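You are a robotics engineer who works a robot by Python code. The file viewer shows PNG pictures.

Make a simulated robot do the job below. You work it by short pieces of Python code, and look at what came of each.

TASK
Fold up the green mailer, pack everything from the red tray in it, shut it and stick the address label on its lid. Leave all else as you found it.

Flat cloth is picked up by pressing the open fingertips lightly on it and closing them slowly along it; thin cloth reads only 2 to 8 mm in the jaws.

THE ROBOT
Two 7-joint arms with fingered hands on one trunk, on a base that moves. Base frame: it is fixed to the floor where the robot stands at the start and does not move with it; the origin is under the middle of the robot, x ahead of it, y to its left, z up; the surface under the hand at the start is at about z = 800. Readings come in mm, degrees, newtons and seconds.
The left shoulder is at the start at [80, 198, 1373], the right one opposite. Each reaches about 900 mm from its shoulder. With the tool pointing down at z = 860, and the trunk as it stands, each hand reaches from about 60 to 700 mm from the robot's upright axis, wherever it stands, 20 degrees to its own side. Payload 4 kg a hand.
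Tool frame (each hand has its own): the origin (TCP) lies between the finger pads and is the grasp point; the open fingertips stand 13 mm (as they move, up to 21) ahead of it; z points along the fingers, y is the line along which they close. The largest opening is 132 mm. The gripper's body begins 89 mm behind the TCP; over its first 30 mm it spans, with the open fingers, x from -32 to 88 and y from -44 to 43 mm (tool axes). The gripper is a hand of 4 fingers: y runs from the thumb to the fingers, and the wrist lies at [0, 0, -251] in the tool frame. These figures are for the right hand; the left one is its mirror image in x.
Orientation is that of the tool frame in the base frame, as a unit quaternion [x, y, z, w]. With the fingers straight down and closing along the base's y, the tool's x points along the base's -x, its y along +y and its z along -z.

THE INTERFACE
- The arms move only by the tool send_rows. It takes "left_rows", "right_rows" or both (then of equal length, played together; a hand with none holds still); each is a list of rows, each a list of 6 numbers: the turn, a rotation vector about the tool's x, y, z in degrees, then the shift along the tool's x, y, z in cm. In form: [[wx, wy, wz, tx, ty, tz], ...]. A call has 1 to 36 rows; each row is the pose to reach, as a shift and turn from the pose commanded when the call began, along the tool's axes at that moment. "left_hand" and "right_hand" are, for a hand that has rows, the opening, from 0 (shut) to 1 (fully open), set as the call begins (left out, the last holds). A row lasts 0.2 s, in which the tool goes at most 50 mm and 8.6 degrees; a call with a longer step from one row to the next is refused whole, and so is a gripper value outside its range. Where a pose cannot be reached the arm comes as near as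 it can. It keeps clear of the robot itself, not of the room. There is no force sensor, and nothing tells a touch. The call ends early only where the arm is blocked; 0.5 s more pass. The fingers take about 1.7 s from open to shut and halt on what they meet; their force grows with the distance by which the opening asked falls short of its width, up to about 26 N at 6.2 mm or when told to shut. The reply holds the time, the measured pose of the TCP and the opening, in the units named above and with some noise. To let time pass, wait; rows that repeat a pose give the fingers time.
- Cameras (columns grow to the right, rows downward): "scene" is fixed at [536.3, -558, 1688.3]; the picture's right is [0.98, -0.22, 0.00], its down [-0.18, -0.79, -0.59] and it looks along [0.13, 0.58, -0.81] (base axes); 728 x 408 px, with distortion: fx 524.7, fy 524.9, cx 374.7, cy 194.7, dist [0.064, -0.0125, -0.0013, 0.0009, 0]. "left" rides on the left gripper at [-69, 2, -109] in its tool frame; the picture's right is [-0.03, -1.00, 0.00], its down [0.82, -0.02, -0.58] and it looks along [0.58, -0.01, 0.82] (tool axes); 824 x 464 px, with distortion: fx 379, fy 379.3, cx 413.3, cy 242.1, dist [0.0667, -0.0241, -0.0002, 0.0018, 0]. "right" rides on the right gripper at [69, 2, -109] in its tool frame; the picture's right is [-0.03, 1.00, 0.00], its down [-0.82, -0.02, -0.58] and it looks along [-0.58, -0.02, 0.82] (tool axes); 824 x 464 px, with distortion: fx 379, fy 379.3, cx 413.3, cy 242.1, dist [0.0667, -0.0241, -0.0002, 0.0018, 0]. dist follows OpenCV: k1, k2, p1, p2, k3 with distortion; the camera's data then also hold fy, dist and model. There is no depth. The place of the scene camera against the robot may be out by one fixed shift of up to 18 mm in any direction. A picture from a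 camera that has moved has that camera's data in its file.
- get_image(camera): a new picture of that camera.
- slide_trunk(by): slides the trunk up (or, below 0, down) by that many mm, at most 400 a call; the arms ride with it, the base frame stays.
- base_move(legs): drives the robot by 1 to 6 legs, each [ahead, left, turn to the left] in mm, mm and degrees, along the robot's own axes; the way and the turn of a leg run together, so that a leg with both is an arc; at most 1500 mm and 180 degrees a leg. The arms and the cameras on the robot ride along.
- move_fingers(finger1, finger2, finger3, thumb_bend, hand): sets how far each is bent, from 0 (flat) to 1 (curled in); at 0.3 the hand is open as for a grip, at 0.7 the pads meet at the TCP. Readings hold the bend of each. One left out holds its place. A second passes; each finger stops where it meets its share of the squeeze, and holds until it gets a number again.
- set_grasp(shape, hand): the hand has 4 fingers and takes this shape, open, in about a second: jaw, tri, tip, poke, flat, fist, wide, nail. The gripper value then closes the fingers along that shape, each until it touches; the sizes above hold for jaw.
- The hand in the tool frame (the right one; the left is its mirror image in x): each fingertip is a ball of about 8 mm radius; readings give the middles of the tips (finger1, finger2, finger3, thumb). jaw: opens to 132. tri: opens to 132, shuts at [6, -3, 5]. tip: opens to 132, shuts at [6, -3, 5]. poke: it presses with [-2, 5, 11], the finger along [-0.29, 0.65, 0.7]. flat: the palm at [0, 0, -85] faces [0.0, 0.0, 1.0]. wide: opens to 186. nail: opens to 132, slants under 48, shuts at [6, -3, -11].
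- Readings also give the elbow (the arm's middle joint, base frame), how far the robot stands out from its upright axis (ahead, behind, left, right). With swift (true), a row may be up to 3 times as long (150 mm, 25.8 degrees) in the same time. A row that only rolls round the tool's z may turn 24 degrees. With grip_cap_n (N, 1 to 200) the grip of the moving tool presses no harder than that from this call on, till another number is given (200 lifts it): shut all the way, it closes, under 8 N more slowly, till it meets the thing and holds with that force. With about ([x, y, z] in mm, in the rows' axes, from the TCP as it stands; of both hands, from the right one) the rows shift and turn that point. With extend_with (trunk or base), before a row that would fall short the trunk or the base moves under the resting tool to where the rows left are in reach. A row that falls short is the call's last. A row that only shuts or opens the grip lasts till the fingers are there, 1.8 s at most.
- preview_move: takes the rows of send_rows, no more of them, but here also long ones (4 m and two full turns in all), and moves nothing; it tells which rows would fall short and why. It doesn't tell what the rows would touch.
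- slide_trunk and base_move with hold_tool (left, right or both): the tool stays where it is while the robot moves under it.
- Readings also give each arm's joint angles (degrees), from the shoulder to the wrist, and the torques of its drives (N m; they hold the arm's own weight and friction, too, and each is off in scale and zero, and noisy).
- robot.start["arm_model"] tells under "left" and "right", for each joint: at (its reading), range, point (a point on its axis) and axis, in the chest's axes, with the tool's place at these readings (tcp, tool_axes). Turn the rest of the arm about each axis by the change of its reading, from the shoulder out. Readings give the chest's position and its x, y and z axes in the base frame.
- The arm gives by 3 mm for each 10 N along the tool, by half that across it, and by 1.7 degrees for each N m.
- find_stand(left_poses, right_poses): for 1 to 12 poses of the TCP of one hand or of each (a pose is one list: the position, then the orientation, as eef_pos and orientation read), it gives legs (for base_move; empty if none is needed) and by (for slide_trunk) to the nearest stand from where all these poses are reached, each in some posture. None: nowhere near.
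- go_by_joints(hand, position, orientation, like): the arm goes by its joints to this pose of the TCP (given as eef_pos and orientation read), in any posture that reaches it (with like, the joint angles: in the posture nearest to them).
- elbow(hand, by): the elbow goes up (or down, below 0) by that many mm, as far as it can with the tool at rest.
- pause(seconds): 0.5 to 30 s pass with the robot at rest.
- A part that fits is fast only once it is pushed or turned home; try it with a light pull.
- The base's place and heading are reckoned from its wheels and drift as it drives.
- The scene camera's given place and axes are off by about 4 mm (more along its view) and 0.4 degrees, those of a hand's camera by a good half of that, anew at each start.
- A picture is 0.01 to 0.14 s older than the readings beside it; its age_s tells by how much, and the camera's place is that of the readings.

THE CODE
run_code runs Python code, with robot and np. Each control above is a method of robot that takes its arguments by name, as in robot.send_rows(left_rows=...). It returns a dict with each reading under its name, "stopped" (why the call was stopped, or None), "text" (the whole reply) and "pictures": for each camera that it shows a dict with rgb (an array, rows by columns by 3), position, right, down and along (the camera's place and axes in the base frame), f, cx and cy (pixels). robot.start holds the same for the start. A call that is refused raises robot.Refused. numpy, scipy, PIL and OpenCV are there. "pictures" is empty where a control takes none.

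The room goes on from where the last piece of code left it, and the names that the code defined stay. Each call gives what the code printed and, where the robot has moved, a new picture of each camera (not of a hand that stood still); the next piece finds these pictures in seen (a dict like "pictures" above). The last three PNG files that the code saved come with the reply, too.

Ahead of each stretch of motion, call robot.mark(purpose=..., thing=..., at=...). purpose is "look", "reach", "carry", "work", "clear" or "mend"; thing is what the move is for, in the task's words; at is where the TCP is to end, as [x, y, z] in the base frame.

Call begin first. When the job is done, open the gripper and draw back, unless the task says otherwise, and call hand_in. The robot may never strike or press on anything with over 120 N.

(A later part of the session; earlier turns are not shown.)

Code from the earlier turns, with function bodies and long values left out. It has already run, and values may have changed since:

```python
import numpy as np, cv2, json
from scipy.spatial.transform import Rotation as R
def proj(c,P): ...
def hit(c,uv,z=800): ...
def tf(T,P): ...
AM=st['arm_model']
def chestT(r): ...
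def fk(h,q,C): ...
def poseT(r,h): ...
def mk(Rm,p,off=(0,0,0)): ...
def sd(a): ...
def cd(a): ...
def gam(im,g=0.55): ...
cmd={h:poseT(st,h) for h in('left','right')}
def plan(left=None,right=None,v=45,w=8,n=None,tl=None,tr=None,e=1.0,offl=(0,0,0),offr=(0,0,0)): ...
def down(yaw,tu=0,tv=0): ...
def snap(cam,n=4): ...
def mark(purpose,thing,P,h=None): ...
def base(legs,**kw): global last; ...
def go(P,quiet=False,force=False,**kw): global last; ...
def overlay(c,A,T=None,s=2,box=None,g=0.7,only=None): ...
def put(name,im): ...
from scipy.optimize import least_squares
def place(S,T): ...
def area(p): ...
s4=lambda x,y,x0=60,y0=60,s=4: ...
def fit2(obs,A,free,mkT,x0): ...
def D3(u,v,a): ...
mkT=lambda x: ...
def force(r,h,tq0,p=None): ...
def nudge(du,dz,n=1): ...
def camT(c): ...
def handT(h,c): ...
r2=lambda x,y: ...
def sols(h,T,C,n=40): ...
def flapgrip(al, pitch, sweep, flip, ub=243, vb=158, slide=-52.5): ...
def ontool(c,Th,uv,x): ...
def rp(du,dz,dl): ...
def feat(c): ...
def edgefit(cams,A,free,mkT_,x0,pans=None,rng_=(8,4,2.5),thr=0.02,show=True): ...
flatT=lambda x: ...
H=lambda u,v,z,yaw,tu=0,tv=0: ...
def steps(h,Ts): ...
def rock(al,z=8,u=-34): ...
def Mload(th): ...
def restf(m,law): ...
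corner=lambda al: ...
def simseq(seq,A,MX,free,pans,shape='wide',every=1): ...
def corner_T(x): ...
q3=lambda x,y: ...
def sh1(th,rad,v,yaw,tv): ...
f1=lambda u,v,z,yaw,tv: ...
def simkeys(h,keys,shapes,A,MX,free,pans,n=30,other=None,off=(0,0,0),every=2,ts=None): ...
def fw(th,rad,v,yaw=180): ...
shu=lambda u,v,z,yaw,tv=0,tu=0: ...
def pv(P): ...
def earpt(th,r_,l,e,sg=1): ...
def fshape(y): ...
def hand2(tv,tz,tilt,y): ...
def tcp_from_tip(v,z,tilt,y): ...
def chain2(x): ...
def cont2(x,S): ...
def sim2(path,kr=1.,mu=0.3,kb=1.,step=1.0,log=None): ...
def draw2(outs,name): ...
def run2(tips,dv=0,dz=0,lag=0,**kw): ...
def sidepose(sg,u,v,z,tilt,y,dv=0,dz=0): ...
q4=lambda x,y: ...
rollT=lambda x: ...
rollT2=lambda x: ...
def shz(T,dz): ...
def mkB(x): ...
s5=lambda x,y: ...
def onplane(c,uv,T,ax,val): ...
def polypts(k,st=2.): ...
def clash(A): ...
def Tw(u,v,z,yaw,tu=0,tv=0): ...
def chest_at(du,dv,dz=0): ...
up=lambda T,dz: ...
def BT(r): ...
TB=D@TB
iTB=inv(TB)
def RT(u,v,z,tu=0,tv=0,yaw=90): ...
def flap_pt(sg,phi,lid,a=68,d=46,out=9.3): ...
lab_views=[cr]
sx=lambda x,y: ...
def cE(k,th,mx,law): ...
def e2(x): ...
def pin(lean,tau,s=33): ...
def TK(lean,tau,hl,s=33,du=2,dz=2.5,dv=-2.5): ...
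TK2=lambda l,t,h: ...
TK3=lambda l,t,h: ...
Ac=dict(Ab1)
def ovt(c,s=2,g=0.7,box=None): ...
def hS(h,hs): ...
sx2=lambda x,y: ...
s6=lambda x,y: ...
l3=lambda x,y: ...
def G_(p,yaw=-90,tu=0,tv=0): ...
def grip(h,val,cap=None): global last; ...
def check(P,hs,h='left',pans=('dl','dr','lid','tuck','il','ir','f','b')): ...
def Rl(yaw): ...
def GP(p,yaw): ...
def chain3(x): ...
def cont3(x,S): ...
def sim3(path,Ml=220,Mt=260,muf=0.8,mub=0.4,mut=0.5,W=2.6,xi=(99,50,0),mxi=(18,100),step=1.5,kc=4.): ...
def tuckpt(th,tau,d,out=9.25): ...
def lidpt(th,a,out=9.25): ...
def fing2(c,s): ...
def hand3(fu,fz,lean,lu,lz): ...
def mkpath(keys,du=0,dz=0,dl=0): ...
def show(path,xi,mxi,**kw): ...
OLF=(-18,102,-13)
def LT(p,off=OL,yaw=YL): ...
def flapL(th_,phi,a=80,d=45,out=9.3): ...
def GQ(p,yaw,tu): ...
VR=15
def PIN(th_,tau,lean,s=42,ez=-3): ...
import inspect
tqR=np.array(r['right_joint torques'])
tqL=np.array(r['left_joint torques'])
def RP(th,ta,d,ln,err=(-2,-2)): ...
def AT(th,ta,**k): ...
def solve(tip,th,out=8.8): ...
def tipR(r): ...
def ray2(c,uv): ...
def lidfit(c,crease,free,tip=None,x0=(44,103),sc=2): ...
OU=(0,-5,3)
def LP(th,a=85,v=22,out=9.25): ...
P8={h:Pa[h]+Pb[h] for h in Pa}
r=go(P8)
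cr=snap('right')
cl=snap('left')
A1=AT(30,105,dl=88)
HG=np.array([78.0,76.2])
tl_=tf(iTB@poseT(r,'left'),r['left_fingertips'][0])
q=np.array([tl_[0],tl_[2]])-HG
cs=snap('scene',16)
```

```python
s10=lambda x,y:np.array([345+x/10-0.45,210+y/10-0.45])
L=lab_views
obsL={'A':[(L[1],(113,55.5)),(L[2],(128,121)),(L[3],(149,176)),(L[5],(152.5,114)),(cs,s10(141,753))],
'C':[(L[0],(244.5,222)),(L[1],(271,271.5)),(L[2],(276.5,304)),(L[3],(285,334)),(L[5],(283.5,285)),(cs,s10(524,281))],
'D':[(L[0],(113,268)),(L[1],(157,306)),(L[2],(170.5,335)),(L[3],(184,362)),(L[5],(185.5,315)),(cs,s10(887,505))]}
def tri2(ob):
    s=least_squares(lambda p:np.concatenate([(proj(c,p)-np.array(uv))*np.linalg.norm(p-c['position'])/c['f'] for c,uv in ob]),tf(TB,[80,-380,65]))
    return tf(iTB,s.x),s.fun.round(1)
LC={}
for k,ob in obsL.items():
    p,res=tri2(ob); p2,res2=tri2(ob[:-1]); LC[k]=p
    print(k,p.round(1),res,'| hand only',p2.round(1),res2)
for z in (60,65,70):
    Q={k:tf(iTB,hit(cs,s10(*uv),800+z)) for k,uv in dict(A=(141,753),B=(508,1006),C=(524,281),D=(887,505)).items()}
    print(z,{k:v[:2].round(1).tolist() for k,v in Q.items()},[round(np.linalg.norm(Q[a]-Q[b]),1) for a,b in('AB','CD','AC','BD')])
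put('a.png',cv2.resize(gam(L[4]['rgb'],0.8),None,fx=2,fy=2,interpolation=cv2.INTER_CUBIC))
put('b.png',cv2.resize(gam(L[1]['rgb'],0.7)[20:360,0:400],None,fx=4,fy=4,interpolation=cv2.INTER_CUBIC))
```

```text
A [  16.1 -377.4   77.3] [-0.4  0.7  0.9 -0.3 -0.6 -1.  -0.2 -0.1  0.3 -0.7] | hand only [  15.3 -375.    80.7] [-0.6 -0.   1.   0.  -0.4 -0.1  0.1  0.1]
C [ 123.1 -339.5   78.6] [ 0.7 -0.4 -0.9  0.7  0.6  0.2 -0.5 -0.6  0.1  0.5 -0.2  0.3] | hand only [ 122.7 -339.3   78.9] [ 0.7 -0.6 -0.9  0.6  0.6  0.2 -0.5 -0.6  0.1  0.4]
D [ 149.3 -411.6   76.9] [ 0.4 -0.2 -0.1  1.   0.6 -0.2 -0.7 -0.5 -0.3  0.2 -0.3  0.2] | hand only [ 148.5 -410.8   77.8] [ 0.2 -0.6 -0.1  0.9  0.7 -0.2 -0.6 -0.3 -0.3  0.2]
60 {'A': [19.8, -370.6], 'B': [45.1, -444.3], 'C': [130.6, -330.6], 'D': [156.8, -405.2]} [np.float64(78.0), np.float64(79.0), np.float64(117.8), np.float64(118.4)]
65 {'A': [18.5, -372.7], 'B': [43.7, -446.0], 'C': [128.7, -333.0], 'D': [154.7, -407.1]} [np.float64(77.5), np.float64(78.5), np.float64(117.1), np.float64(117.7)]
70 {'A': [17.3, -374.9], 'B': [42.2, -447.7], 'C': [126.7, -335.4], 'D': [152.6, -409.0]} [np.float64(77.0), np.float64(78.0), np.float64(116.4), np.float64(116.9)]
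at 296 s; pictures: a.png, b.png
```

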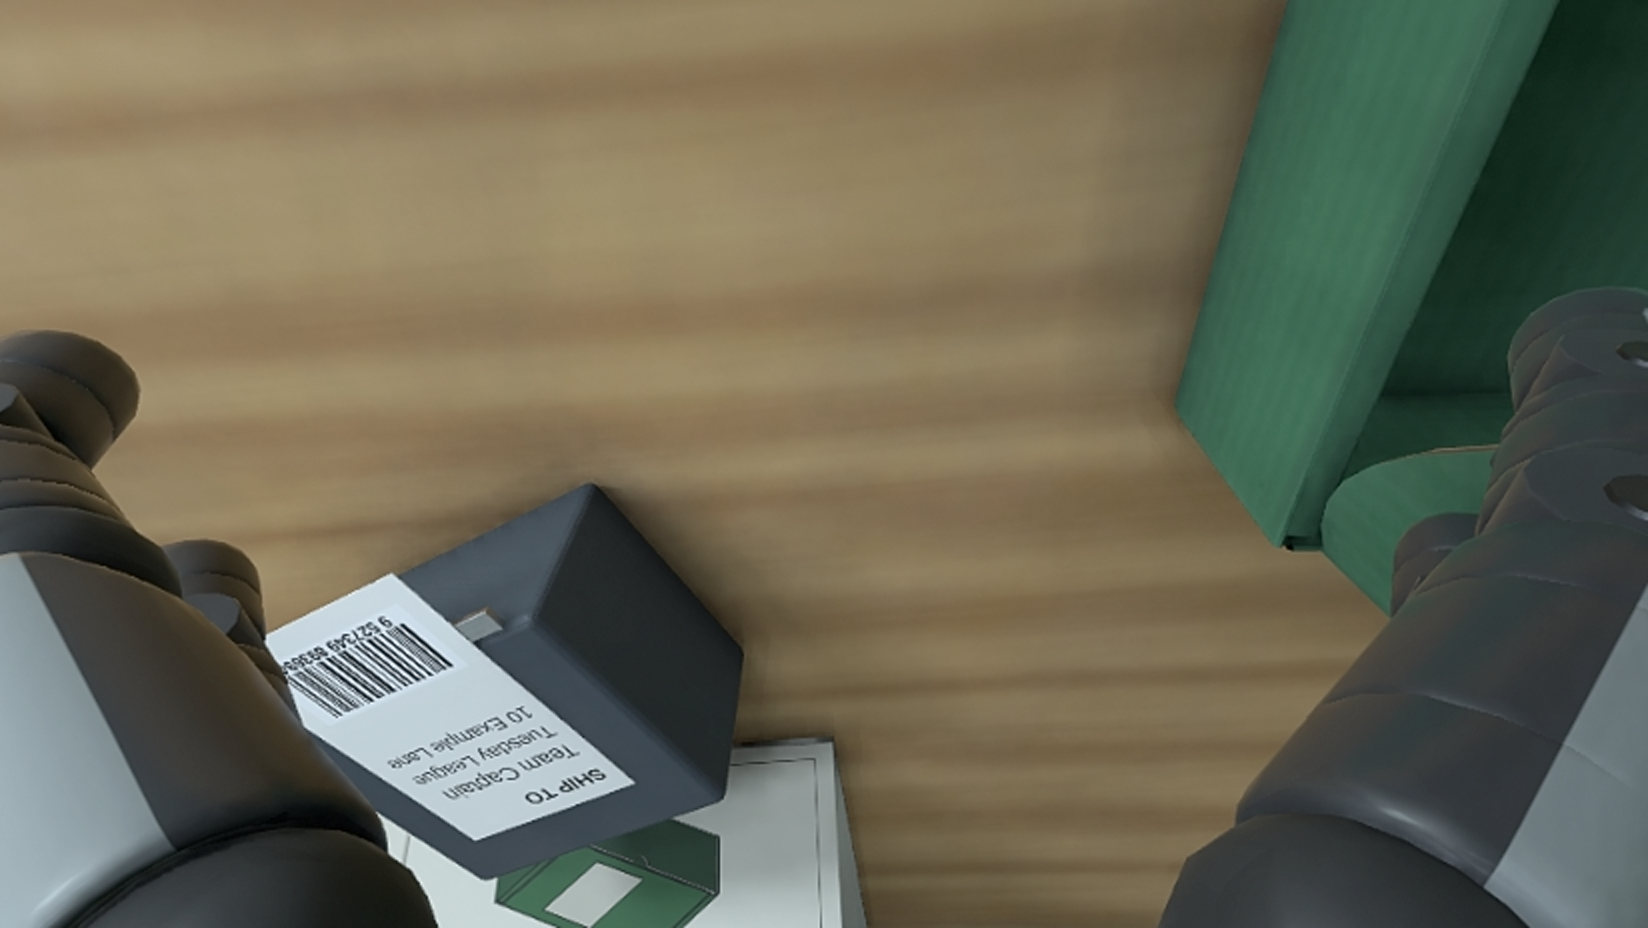

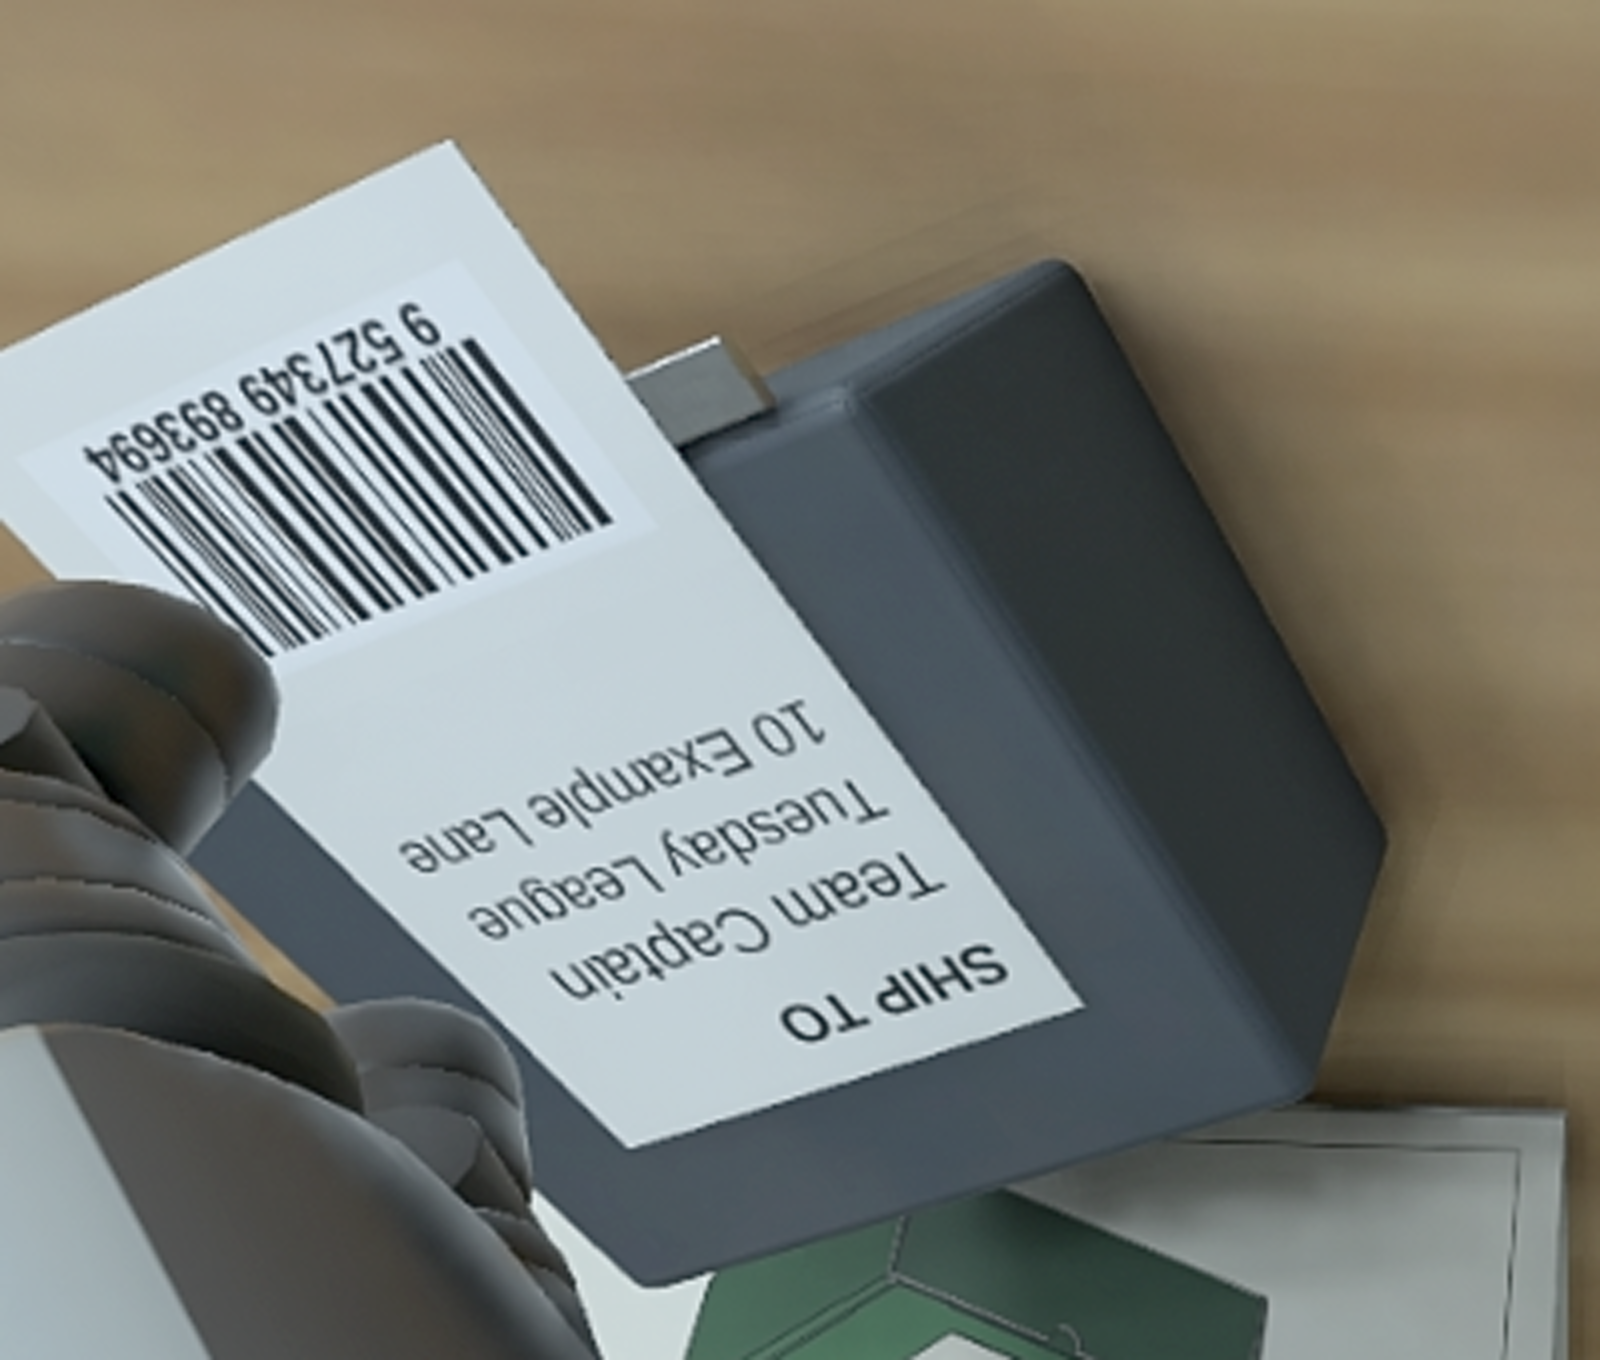

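```python
for nm,ob in dict(corner=[(L[1],(212.1,119.1)),(L[4],(264.8,308.8)),(cs,s10(180,548))],bar=[(L[1],(179.1,104.1)),(L[4],(243.3,303.8))],bottom=[(L[1],(266,85)),(L[4],(296,242))]).items(): print(nm,*tri2(ob))
HG=np.array([77.0,76.2])
def RT_(u,z,ln=-52,v=VR-5.5): return mk(down(180,ln,0),[u,v,z],OU)
print(tf(iTB@cmd['left'],OLF).round(1),tf(LP(28.5,81),OLF).round(1))
P9=plan(left=[LP(22.5,81),LP(16.5,81),LP(8,81),LP(-2.6,81)],right=[RT_(-73.2+4.5,108.4+7),RT_(-77.8+3,101.7+5),RT_(-93,107),RT_(-118,116,v=0)],tl=[1.2,1.1,1,1.3],tr=[1.2,1.1,1,1.3],n=13,offl=OLF,offr=OU)
for a,b in zip(P9['left'],P9['right']): print(tf(iTB@a,OLF).round(1),tf(iTB@b,OU).round(1))
mark('work','mailer lid',P9,'left')
r=go(P9)
print(r['left_fingertips'],force(r,'left',tqL))
cs=snap('scene'); cr=snap('right'); cl=snap('left')
Ac.update(b=90,f=89,lid=90,tuck=90,dl=90,dr=90)
put('a.png',overlay(cs,Ac,s=4,box=(150,0,400,250),only=['lid','f','orr','ol']))
put('b.png',overlay(cr,Ac,s=2,only=['lid','f','orr','ol']))
put('c.png',overlay(cl,Ac,s=2,only=['lid','f','orr','ol']))
```

```text
corner [  41.81926558 -347.82762821   73.90634142] [ 0.3  1.  -0.1  0.4 -1.2  1.2]
bar [  34.44923866 -358.70486763   74.89424945] [ 0.7 -0.1 -0.8  0.2]
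bottom [  39.78016566 -346.38341344    5.61691792] [ 0.2  0.  -0.3  0. ]
[ 11.3  19.  122.8] [  9.4  19.  121. ]
[ 10.3  19.  121.5] [-63.3   9.5 124.7]
[  8.1  19.  118.6] [-65.3   9.5 121.1]
[  6.1  19.  115.7] [-67.3   9.5 117.6]
[  4.4  19.  112.9] [-69.4   9.5 114.2]
[  3.1  19.  110.3] [-71.2   9.5 110.2]
[  1.8  19.  107.7] [-73.3   9.5 107.2]
[  0.4  19.  104.2] [-77.1   9.6 106.7]
[-1.3 19.  99.7] [-84.4   9.8 106.8]
[-2.7 19.  94.9] [-92.5   9.6 107. ]
[-3.6 19.  90.5] [-99.7   8.1 108. ]
[-4.4 19.  86. ] [-107.2    5.4  110.7]
[-5.  19.  81.6] [-114.8    1.8  114.3]
[-5.1 19.  79.8] [-118.   -0.  116.]
t 299.2 stopped None chest [50.1, 48.0, 1349.4]
left box [ 49.4 109.1  70. ] err [-0.4  2.3  3.2] [-0.2  0.3 -0.2] w 185.7 q [-13 -16  54  66 132 132  35] tq [-1.18, 7.57, 10.58, 5.17, -0.14, -0.19, 0.16]
   tips [[-5.8, 21.2, 83.3], [27.4, 8.6, 83.2], [104.6, 197.4, 82.6], [69.7, 210.0, 83.5]]
right box [-122.9    2.   107.7] err [ 0.5  2.  -6.2] [-0.4  0.1 -0.2] w 65.0 q [-86 -44  29 112  93 110  44] tq [0.13, -0.45, 6.77, 5.73, -0.88, -0.48, 0.0]
   tips [[-164.6, -16.7, 46.5], [-163.5, 20.0, 46.1], [-116.6, 20.0, 107.6], [-116.2, -17.0, 110.0]]
[[-18.0, 102.3, -12.6], [17.5, 101.5, -12.7], [17.8, -102.5, -13.3], [-19.3, -101.0, -14.0]] (array([ 0.13851464,  0.27661064, -6.55906995]), array([-0.3,  0. , -0.3,  0.3, -0.1, -0. , -0.2]))
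at 299 s; pictures: scene, right, left, a.png, b.png, c.png
```

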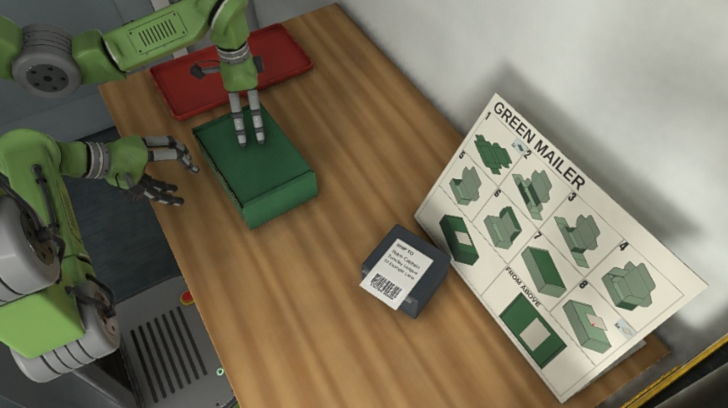

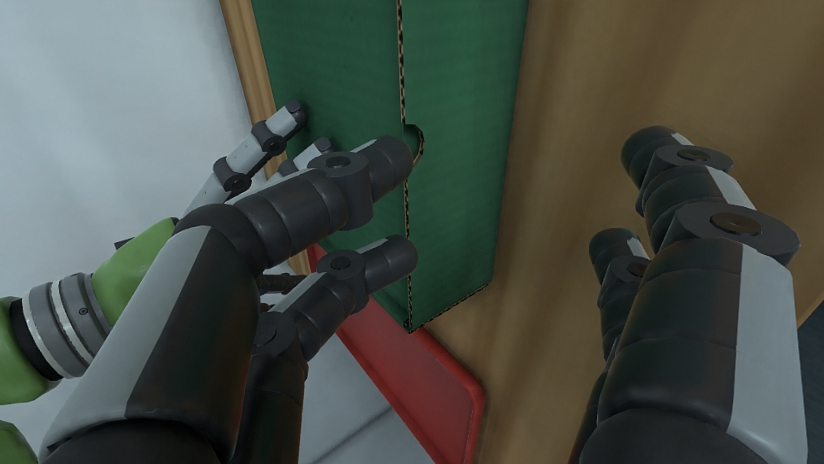

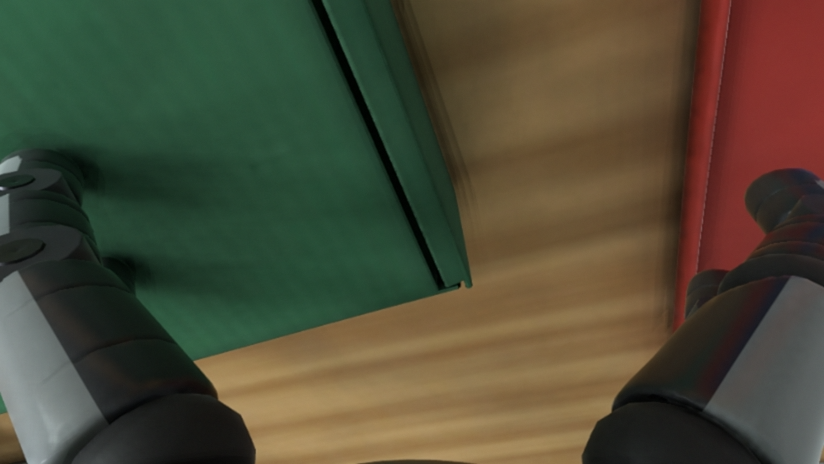

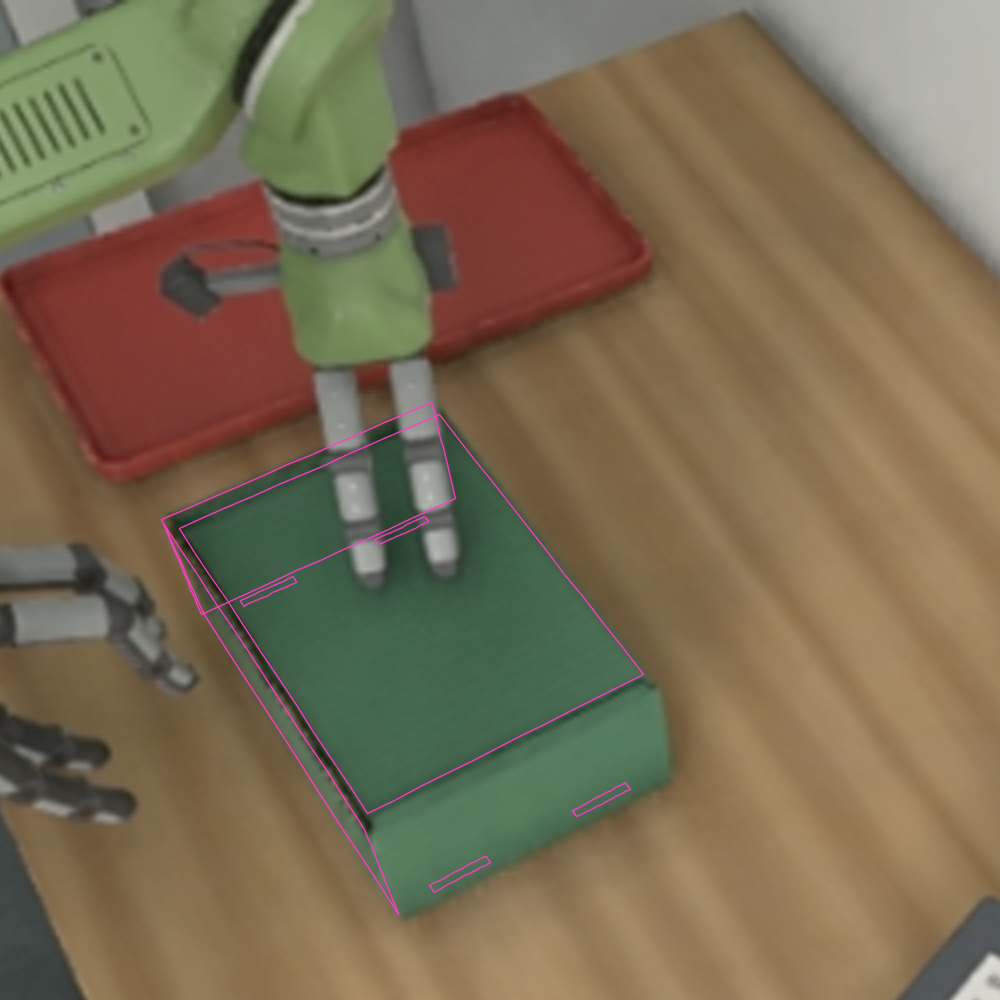

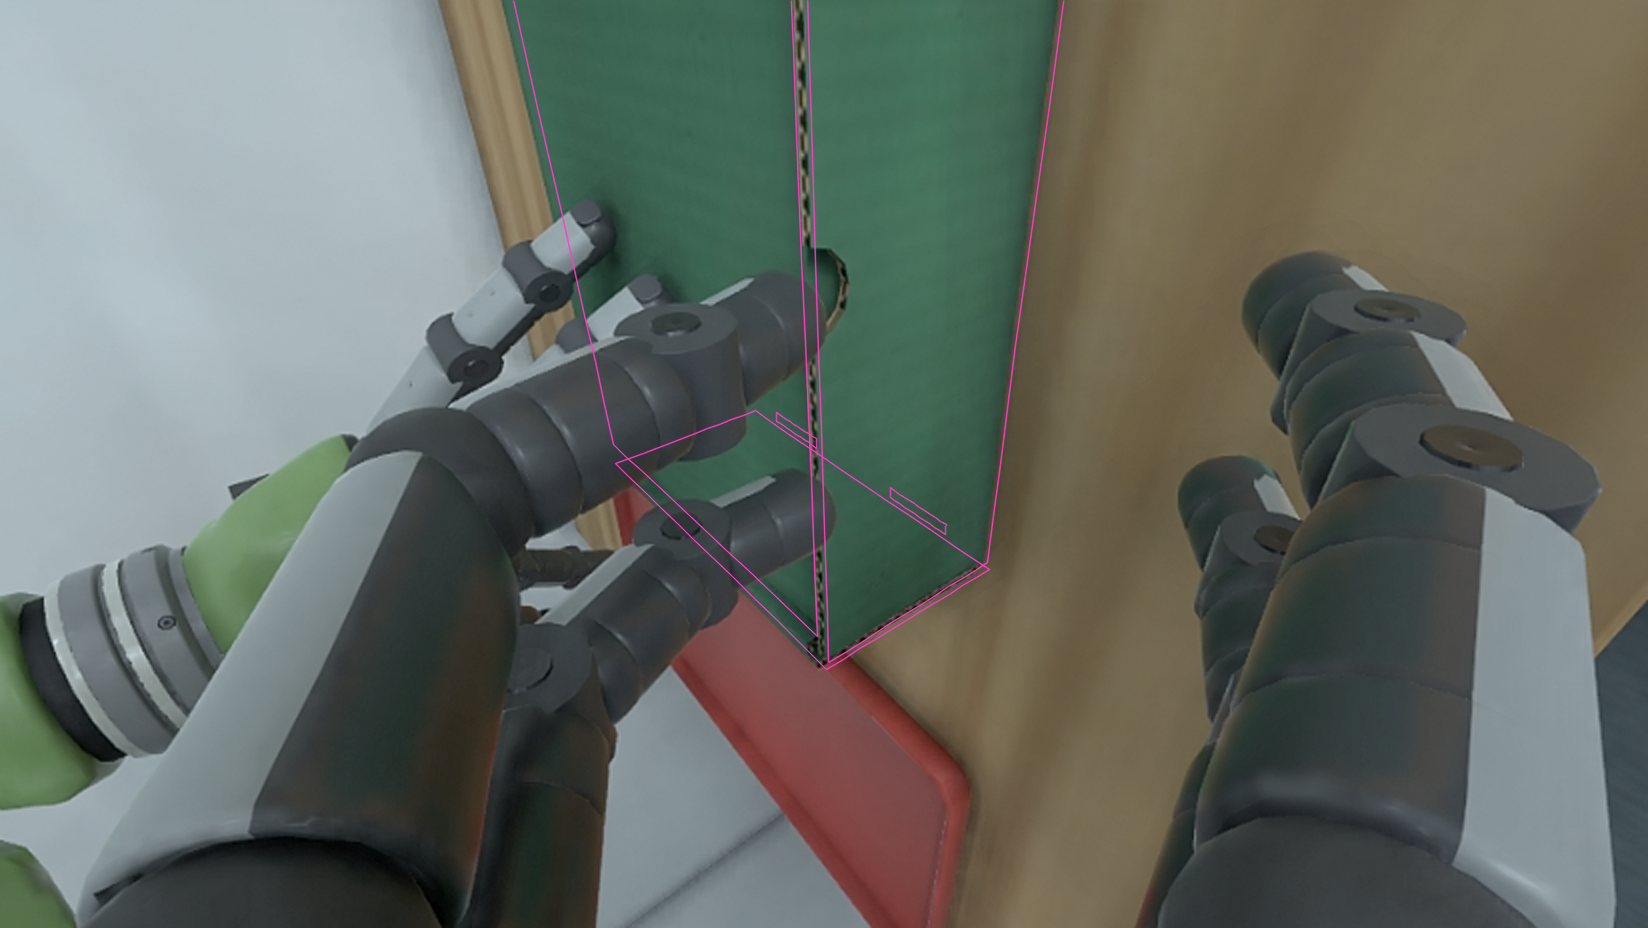

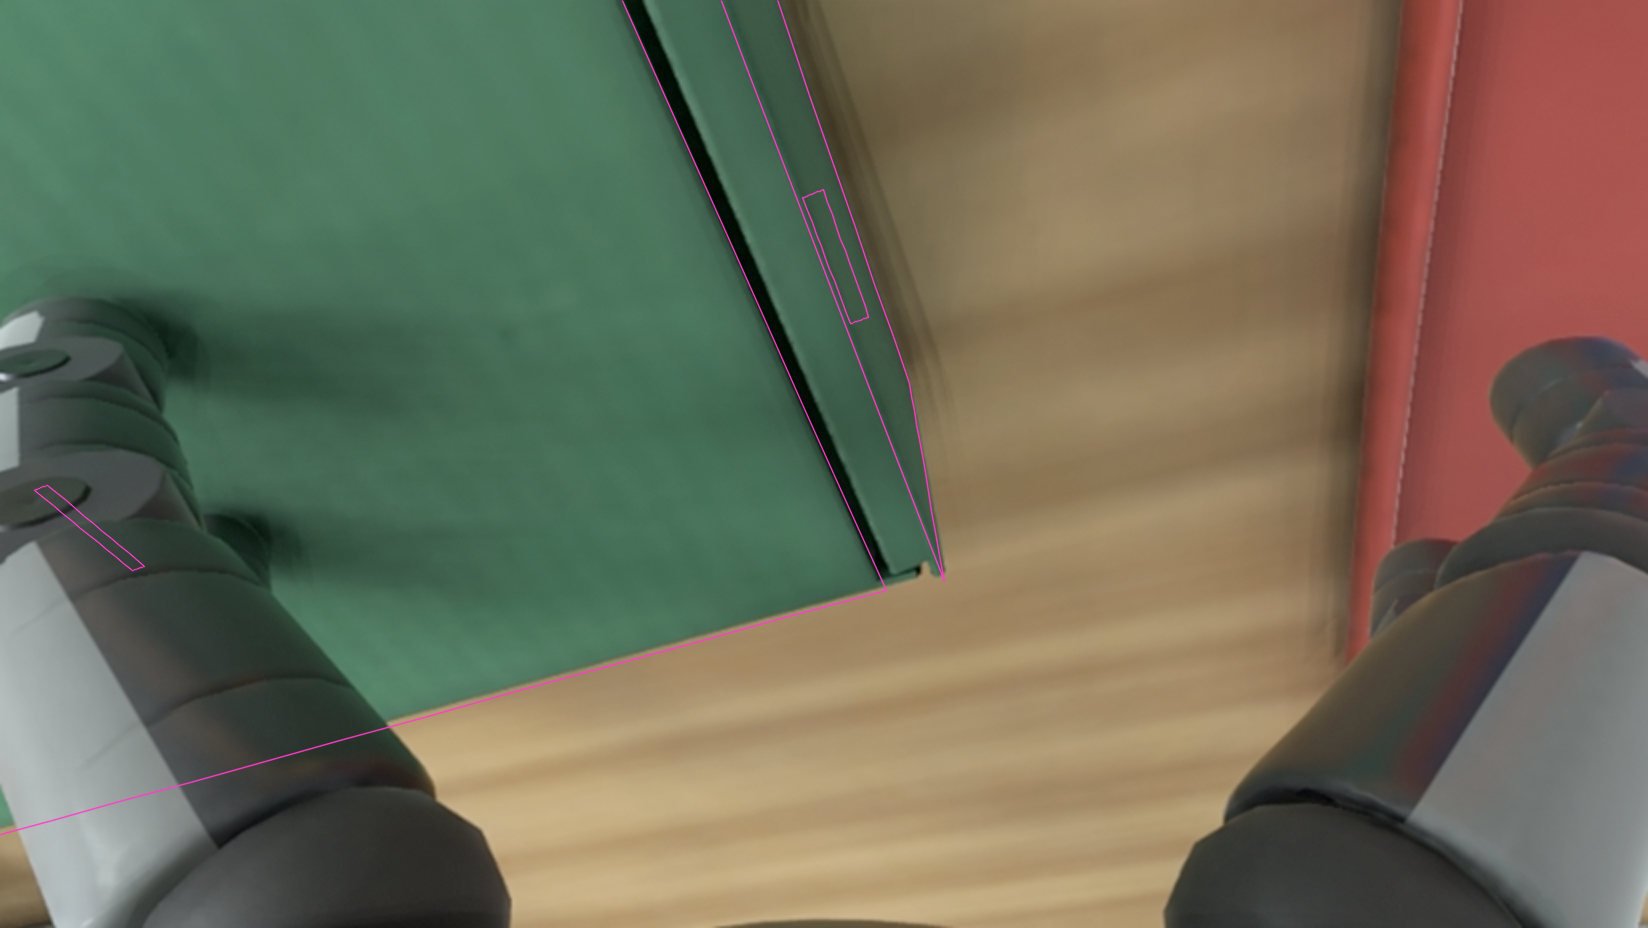

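```python
YA=19.5; eL=np.array([cd(YA),sd(YA),0]); nL=np.array([-sd(YA),cd(YA),0])
ML=np.array([29.0,-413.5,78.0])
def RL(p,yaw,ln,off=(0,0,4),err=(0,0,0)):
    return mk(R.from_euler('z',yaw,degrees=True).as_matrix()@down(180,ln,0),np.array(p,float)-np.array(err,float),off)
ER=(-1,3,-4.5)
pre=RL(ML-45*eL+[0,0,3],YA,-68,err=ER)
P10=plan(left=[LT([2,18,104],OLF),LT([46,-8,135],OLF)],right=[RL([-128,-130,122],4,-56),RL([-105,-350,108],14,-64),pre],tl=[1,3],n=15,offl=OLF)
print(len(P10['right']),pv(P10))
for a,b in zip(P10['left'],P10['right']): print(tf(iTB@a,OLF).round(1),(iTB@b)[:3,3].round(1))
sv=dict(cmd)
print(pv({'right':P10['right']+[TB@RL(ML+13*eL,YA,-68,err=ER),TB@RL(ML+[-10,0,70],YA,-68),TB@RL([-42,-19,150],0,-62),TB@RL([-42,-19,98],0,-55)]}))
```

```text
15 right hand would fall short: row 8, 9, 10, 11, 12, 13, 14, 15 (row 8: joint 2, 3, 4 at its end (1 is at the shoulder); short by 13.0 mm and 1.0 degrees; another posture of the arm reaches the last pose; with extend_with the robot looks for a place from which the rows are in reach)
[-4.6 18.6 82.8] [-125.1  -14.2  115.7]
[-3.  17.6 90. ] [-128.2  -48.8  119.7]
[-1.1 16.5 96.5] [-130.3  -83.3  122.6]
[  1.1  15.1 101.8] [-131.2 -117.7  124.1]
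[  3.7  13.5 106.1] [-131.5 -152.6  124. ]
[  6.6  11.7 110.4] [-132.1 -189.7  123. ]
[  9.9   9.7 114.4] [-132.1 -227.8  121.1]
[ 13.5   7.6 118.3] [-130.6 -265.1  118.7]
[ 17.5   5.2 121.8] [-126.3 -300.   115.7]
[ 21.9   2.6 125. ] [-118.2 -330.7  112.4]
[ 2.660e+01 -1.000e-01  1.278e+02] [-105.2 -355.9  109. ]
[ 31.6  -3.1 130. ] [ -85.5 -379.8  104. ]
[ 37.   -6.2 131.7] [ -59.8 -403.3   97.6]
[ 42.7  -9.6 132.8] [ -29.4 -424.9   90.2]
[ 45.2 -11.  133. ] [ -15.9 -432.8   87. ]
right hand would fall short: row 8, 9, 10, 11, 12, 13, 14, 15, 16, 17, 18, 19 (row 8: joint 2, 3, 4 at its end (1 is at the shoulder); short by 13.0 mm and 1.0 degrees; another posture of the arm reaches the last pose; with extend_with the robot looks for a place from which the rows are in reach)
at 299 s; pictures: scene
```

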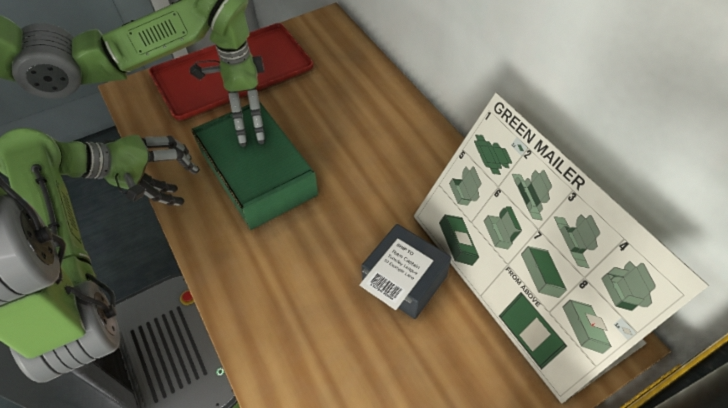

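```python
print([ (j['range']) for j in robot.start['arm_model']['right']['joints']] if 'joints' in robot.start['arm_model']['right'] else robot.start['arm_model']['right'])
for ln in (-68,-62,-56):
  for mid in ([-70,-230,135],[-40,-240,135]):
    pre=RL(ML-45*eL+[0,0,3],YA,ln,err=ER)
    W=[RL([-112,-70,135],3,-52),RL(mid,10,(-52+ln)/2),RL(ML-62*eL+[-5,40,22],17,ln+2),pre]
    Pt=plan(right=W,n=14)
    sv=dict(cmd); cmd['right']=Pt['right'][-1]
    Pu=plan(right=[RL(ML+13*eL,YA,ln,err=ER),RL(ML+[0,0,70],YA,ln),RL([-20,-220,160],10,-58),RL([-42,-19,150],0,-55),RL([-42,-19,98],0,-55)],n=20)
    cmd.update(sv)
    print(ln,mid,pv({'right':Pt['right']+Pu['right']}))
```

```text
{'at': [-12.71, -52.77, 94.26, 76.57, 105.82, 163.87, 28.52], 'range': [[-107.0, 107.0], [-66.0, 124.0], [-26.0, 95.0], [2.0, 147.0], [-164.0, 164.0], [-164.0, 164.0], [-172.0, 172.0]], 'point': [[78.2, -198.6, 100.1], [78.3, -198.5, 0.1], [-52.0, -227.8, -101.7], [83.0, -197.4, -203.4], [183.6, -174.7, -189.2], [362.1, -134.5, -91.3], [362.2, -134.4, -161.3]], 'axis': [[0.0012, 0.0007, -1.0], [0.2199, -0.9755, -0.0004], [0.2199, -0.9755, -0.0004], [0.2199, -0.9755, -0.0004], [0.8603, 0.1937, 0.4716], [0.7616, 0.4139, -0.4987], [0.0015, 0.0007, -1.0]], 'slides': [False, False, False, False, False, False, False], 'tcp': [362.4, -134.3, -342.7], 'tool_axes': [[-1.0, 0.0, -0.0015], [0.0, 1.0, 0.0007], [0.0015, 0.0007, -1.0]]}
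-68 [-70, -230, 135] right hand would fall short: row 6, 7, 8, 9, 10, 11, 12, 13, 14, 15, 16, 17, 18, 19, 20, 21, 22, 23, 24, 25, 26, 27 (row 6: joint 5 at its end (1 is at the shoulder); short by 33.0 mm and 2.0 degrees; another posture of the arm reaches the last pose; with extend_with the robot looks for a place from which the rows are in reach)
-68 [-40, -240, 135] right hand would fall short: row 6, 7, 8, 9, 10, 11, 12, 13, 14, 15, 16, 17, 18, 19, 20, 21, 22, 23, 24, 25, 26, 27 (row 6: joint 5 at its end (1 is at the shoulder); short by 33.0 mm and 2.0 degrees; another posture of the arm reaches the last pose; with extend_with the robot looks for a place from which the rows are in reach)
-62 [-70, -230, 135] right hand would fall short: row 6, 7, 8, 9, 10, 11, 12, 13, 14, 15, 16, 17, 18, 19, 20, 21, 22, 23, 24, 25, 26, 27 (row 6: joint 4, 5 at its end (1 is at the shoulder); short by 34.0 mm and 2.0 degrees; another posture of the arm reaches the last pose; with extend_with the robot looks for a place from which the rows are in reach)
-62 [-40, -240, 135] right hand would fall short: row 6, 7, 8, 9, 10, 11, 12, 13, 14, 15, 16, 17, 18, 19, 20, 21, 22, 23, 24, 25, 26, 27 (row 6: joint 5 at its end (1 is at the shoulder); short by 35.0 mm and 2.0 degrees; another posture of the arm reaches the last pose; with extend_with the robot looks for a place from which the rows are in reach)
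-56 [-70, -230, 135] right hand would fall short: row 6, 7, 8, 9, 10, 11, 12, 13, 14, 15, 16, 17, 18, 19, 20, 21, 22, 23, 24, 25, 26, 27 (row 6: joint 4, 5 at its end (1 is at the shoulder); short by 34.0 mm and 2.0 degrees; another posture of the arm reaches the last pose; with extend_with the robot looks for a place from which the rows are in reach)
-56 [-40, -240, 135] right hand would fall short: row 6, 7, 8, 9, 10, 11, 12, 13, 14, 15, 16, 17, 18, 19, 20, 21, 22, 23, 24, 25, 26, 27 (row 6: joint 5 at its end (1 is at the shoulder); short by 35.0 mm and 1.0 degrees; another posture of the arm reaches the last pose; with extend_with the robot looks for a place from which the rows are in reach)
at 299 s; pictures: scene
```

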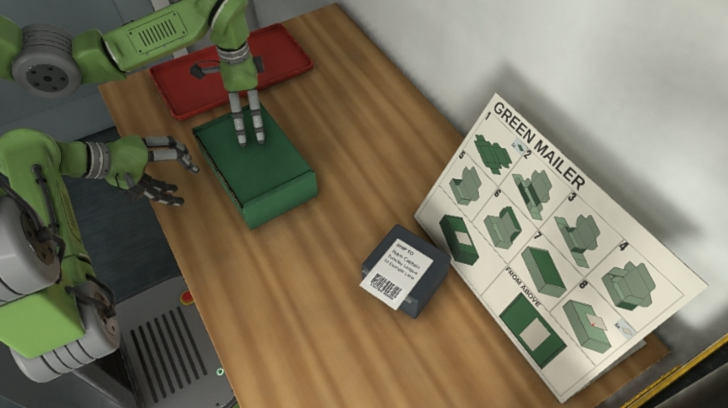

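```python
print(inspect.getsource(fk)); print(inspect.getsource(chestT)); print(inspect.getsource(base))
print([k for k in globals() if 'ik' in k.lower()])
print('chest in TB',tf(iTB,r['chest position']).round(), (iTB@chestT(r))[:3,:3].round(2), r['robot x, y, heading'], r['stands out'], r['trunk travel left (down, up)'])
def pl(T): 
    T=TB@T; return [*T[:3,3].round(1).tolist(),*R.from_matrix(T[:3,:3]).as_quat().round(4).tolist()]
print(robot.find_stand(right_poses=[pl(RL(ML+13*eL,YA,-65)),pl(RL([-42,-19,98],0,-55))]))
```

```text
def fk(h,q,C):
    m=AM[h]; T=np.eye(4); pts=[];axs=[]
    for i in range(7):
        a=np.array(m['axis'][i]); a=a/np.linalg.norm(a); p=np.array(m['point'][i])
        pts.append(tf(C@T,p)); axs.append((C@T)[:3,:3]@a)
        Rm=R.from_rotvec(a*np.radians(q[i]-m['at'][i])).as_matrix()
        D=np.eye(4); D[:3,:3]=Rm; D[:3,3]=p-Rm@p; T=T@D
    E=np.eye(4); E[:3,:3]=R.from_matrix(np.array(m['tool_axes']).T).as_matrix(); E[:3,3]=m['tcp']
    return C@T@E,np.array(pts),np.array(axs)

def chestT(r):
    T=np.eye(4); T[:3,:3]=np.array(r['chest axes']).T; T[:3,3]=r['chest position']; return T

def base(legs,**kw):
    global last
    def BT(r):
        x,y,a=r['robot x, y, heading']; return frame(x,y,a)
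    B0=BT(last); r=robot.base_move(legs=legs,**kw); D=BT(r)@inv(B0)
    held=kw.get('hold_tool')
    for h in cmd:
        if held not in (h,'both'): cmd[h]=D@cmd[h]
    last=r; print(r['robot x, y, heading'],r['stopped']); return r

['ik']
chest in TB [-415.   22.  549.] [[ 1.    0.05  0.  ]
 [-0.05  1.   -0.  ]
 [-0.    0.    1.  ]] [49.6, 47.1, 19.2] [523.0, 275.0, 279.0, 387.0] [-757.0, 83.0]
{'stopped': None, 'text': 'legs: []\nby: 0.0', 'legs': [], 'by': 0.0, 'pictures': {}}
at 299 s; pictures: scene
```

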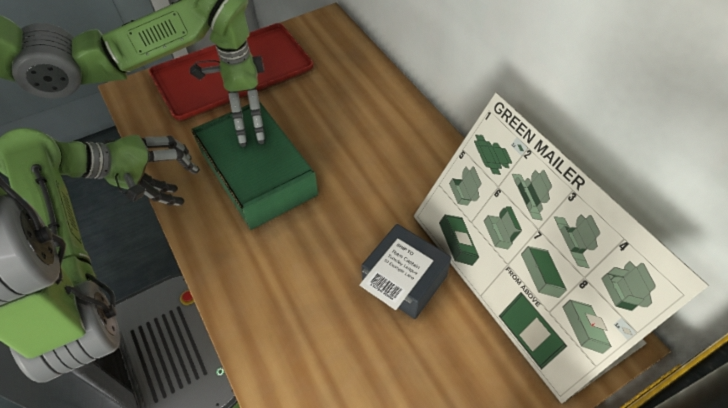

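```python
C0=chestT(r); RG=np.array(AM['right']['range'])
def iks(T,C,q0,q2=None,h='right',lim=True):
    def res(q):
        F=fk(h,q,C)[0]; o=np.r_[F[:3,3]-T[:3,3],3*np.degrees(R.from_matrix(F[:3,:3]@T[:3,:3].T).as_rotvec())]
        return np.r_[o,(q[1]-q2) if q2 is not None else 0,0.003*(q-q0)]
    lo,hi=(RG[:,0],RG[:,1]) if lim else (RG[:,0]-[0,0,0,0,200,16,200],RG[:,1]+[0,0,0,0,200,16,200])
    s=least_squares(res,np.clip(q0,lo+.1,hi-.1),bounds=(lo,hi)); return s.x,np.abs(s.fun[:7]).max()
def sols(T,C,br=1):
    out=[]
    for q2 in (-60,-45,-30,-15,0,15,30,45,60):
        q,e=iks(TB@T,C,np.array([0,q2,40,90,130*br,80*br,0.]),q2,lim=False)
        if e<1: 
            F,pts,ax=fk('right',q,C); out.append((q.round().astype(int).tolist(),'elbow z %d'%(pts[3][2]-800),'pitch %d'%np.degrees(np.arcsin(ax[4][2]))))
    return out
for nm,T in dict(pick=RL(ML+13*eL,YA,-65),pick45=RL(ML+13*eL,YA,-45),place=RL([-42,-19,98],0,-55)).items():
    for br in (1,-1):
        print(nm,br)
        for s in sols(T,C0,br): print('   ',s)
```

```text
pick 1
    ([58, -15, 35, 66, 216, 96, -118], 'elbow z 241', 'pitch -3')
    ([58, 0, 3, 88, 214, 99, -115], 'elbow z 215', 'pitch 1')
    ([58, 15, -26, 103, 214, 99, -115], 'elbow z 215', 'pitch 1')
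pick -1
    ([59, -15, 35, 66, -266, -96, 120], 'elbow z 241', 'pitch -3')
    ([59, 0, 3, 88, -265, -99, 125], 'elbow z 215', 'pitch 1')
    ([59, 15, -26, 103, -265, -99, 125], 'elbow z 215', 'pitch 1')
pick45 1
    ([51, -30, 74, 44, 197, 91, -106], 'elbow z 308', 'pitch -2')
    ([51, -15, 38, 76, 191, 102, -103], 'elbow z 246', 'pitch 9')
    ([51, 0, 7, 97, 188, 107, -102], 'elbow z 219', 'pitch 14')
    ([51, 15, -22, 112, 188, 108, -102], 'elbow z 216', 'pitch 14')
pick45 -1
    ([51, -30, 74, 44, -163, 91, -106], 'elbow z 308', 'pitch -2')
    ([51, -15, 38, 76, -169, 102, -103], 'elbow z 246', 'pitch 9')
    ([51, 0, 7, 97, -172, 107, -102], 'elbow z 219', 'pitch 14')
    ([51, 15, -22, 112, -283, -108, 147], 'elbow z 215', 'pitch 14')
place 1
    ([-62, -60, 58, 89, 107, 75, 53], 'elbow z 296', 'pitch -2')
    ([-62, -45, 32, 107, 108, 80, 45], 'elbow z 258', 'pitch 4')
    ([-62, -30, 6, 123, 107, 84, 40], 'elbow z 235', 'pitch 8')
    ([-62, -15, -24, 137, 107, 84, 40], 'elbow z 233', 'pitch 8')
place -1
    ([-62, -60, 58, 89, -253, 75, 53], 'elbow z 296', 'pitch -2')
    ([-62, -45, 32, 107, -27, -80, -89], 'elbow z 258', 'pitch 4')
    ([-62, -30, 6, 123, -24, -84, -91], 'elbow z 235', 'pitch 8')
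    ([-62, -15, -24, 137, -24, -84, -92], 'elbow z 233', 'pitch 8')
at 299 s; pictures: none, as the robot has not moved
```

```python
qn=np.array(r['right_joint angles'])
# the standing card, from the scene picture: bottom corners on the table, top corners by triangulation with the plane
s4c=lambda x,y:np.array([400+x/4-0.375,80+y/4-0.375])
b1=tf(iTB,hit(cs,s4c(55,545),800)); b2=tf(iTB,hit(cs,s4c(648,1295),800)); print('card foot',b1.round(),b2.round())
for z in (200,250,300,350):
    t1=tf(iTB,hit(cs,s4c(383,50),800+z)); t2=tf(iTB,hit(cs,s4c(1235,820),800+z)); print(z,t1.round(),t2.round(),np.linalg.norm(t1-t2).round(),np.linalg.norm(b1-b2).round())
pre=RL(ML-70*eL+[0,0,12],YA,-66,err=ER)
for q2 in (-35,-25,-15):
    qe,e=iks(TB@pre,C0,np.array([60,q2,30,90,95,-99,125.]),q2); print('end',qe.round(),e.round(2))
qe,e=iks(TB@pre,C0,np.array([60,-22,30,90,95,-99,125.]),-22)
for s in np.linspace(0,1,13):
    F,pts,ax=fk('right',qn+(qe-qn)*s,C0); B=iTB@F; S=place(hS('right',30),B)
    print(round(s,2),'tcp',B[:3,3].round(),'z-axis',B[:3,2].round(2),'y',B[:3,1].round(2),'minz',(S[:,2]-S[:,3]).min().round(),'maxu',(S[:,0]+S[:,3]).max().round(),'maxv',(S[:,1]+S[:,3]).max().round(),'elbow',tf(iTB,pts[3]).round())
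```

```text
card foot [ 212. -279.    0.] [ 190. -702.    0.]
200 [ 416. -242.  200.] [ 394. -707.  200.] 465.0 423.0
250 [ 372. -277.  250.] [ 352. -708.  250.] 431.0 423.0
300 [ 328. -312.  300.] [ 309. -710.  300.] 398.0 423.0
350 [ 284. -348.  350.] [ 267. -711.  350.] 364.0 423.0
end [  72.  -31.   84.   19.   98. -104.  104.] 3.83
end [  72.  -25.   59.   48.  101. -111.  116.] 0.0
end [  72.  -15.   34.   70.  104. -115.  125.] 0.0
0.0 tcp [-127.    2.  110.] z-axis [ 0.79 -0.01 -0.61] y [-0.61 -0.   -0.79] minz 75.0 maxu -96.0 maxv 59.0 elbow [-360. -301.  256.]
0.08 tcp [-56.   6. 137.] z-axis [ 0.89 -0.01 -0.46] y [-0.46  0.06 -0.88] minz 97.0 maxu -29.0 maxv 63.0 elbow [-382. -281.  252.]
0.17 tcp [  9.  -3. 166.] z-axis [ 0.95 -0.01 -0.32] y [-0.32  0.08 -0.95] minz 117.0 maxu 32.0 maxv 55.0 elbow [-396. -258.  249.]
0.25 tcp [ 66. -23. 191.] z-axis [ 0.98 -0.01 -0.19] y [-0.18  0.08 -0.98] minz 134.0 maxu 85.0 maxv 34.0 elbow [-402. -234.  247.]
0.33 tcp [114. -53. 210.] z-axis [ 1.    0.01 -0.08] y [-0.08  0.06 -1.  ] minz 148.0 maxu 130.0 maxv -1.0 elbow [-401. -212.  246.]
0.42 tcp [151. -91. 221.] z-axis [ 1.    0.05 -0.01] y [-0.01  0.02 -1.  ] minz 156.0 maxu 165.0 maxv -46.0 elbow [-392. -195.  246.]
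0.5 tcp [ 175. -138.  224.] z-axis [1.   0.09 0.03] y [ 0.03 -0.02 -1.  ] minz 158.0 maxu 191.0 maxv -97.0 elbow [-380. -182.  246.]
0.58 tcp [ 185. -190.  218.] z-axis [0.99 0.14 0.02] y [ 0.03 -0.06 -1.  ] minz 151.0 maxu 202.0 maxv -155.0 elbow [-365. -177.  247.]
0.67 tcp [ 178. -247.  203.] z-axis [ 0.98  0.18 -0.02] y [-0.  -0.1 -1. ] minz 138.0 maxu 195.0 maxv -217.0 elbow [-351. -178.  249.]
0.75 tcp [ 152. -304.  182.] z-axis [ 0.97  0.23 -0.09] y [-0.06 -0.12 -0.99] minz 120.0 maxu 172.0 maxv -274.0 elbow [-339. -185.  252.]
0.83 tcp [ 107. -359.  155.] z-axis [ 0.95  0.26 -0.18] y [-0.15 -0.14 -0.98] minz 98.0 maxu 130.0 maxv -328.0 elbow [-331. -197.  255.]
0.92 tcp [  43. -406.  126.] z-axis [ 0.91  0.28 -0.29] y [-0.26 -0.15 -0.95] minz 76.0 maxu 69.0 maxv -375.0 elbow [-329. -212.  259.]
1.0 tcp [ -39. -441.   96.] z-axis [ 0.86  0.3  -0.41] y [-0.38 -0.14 -0.91] minz 54.0 maxu -9.0 maxv -410.0 elbow [-333. -228.  264.]
at 299 s; pictures: none, as the robot has not moved
```

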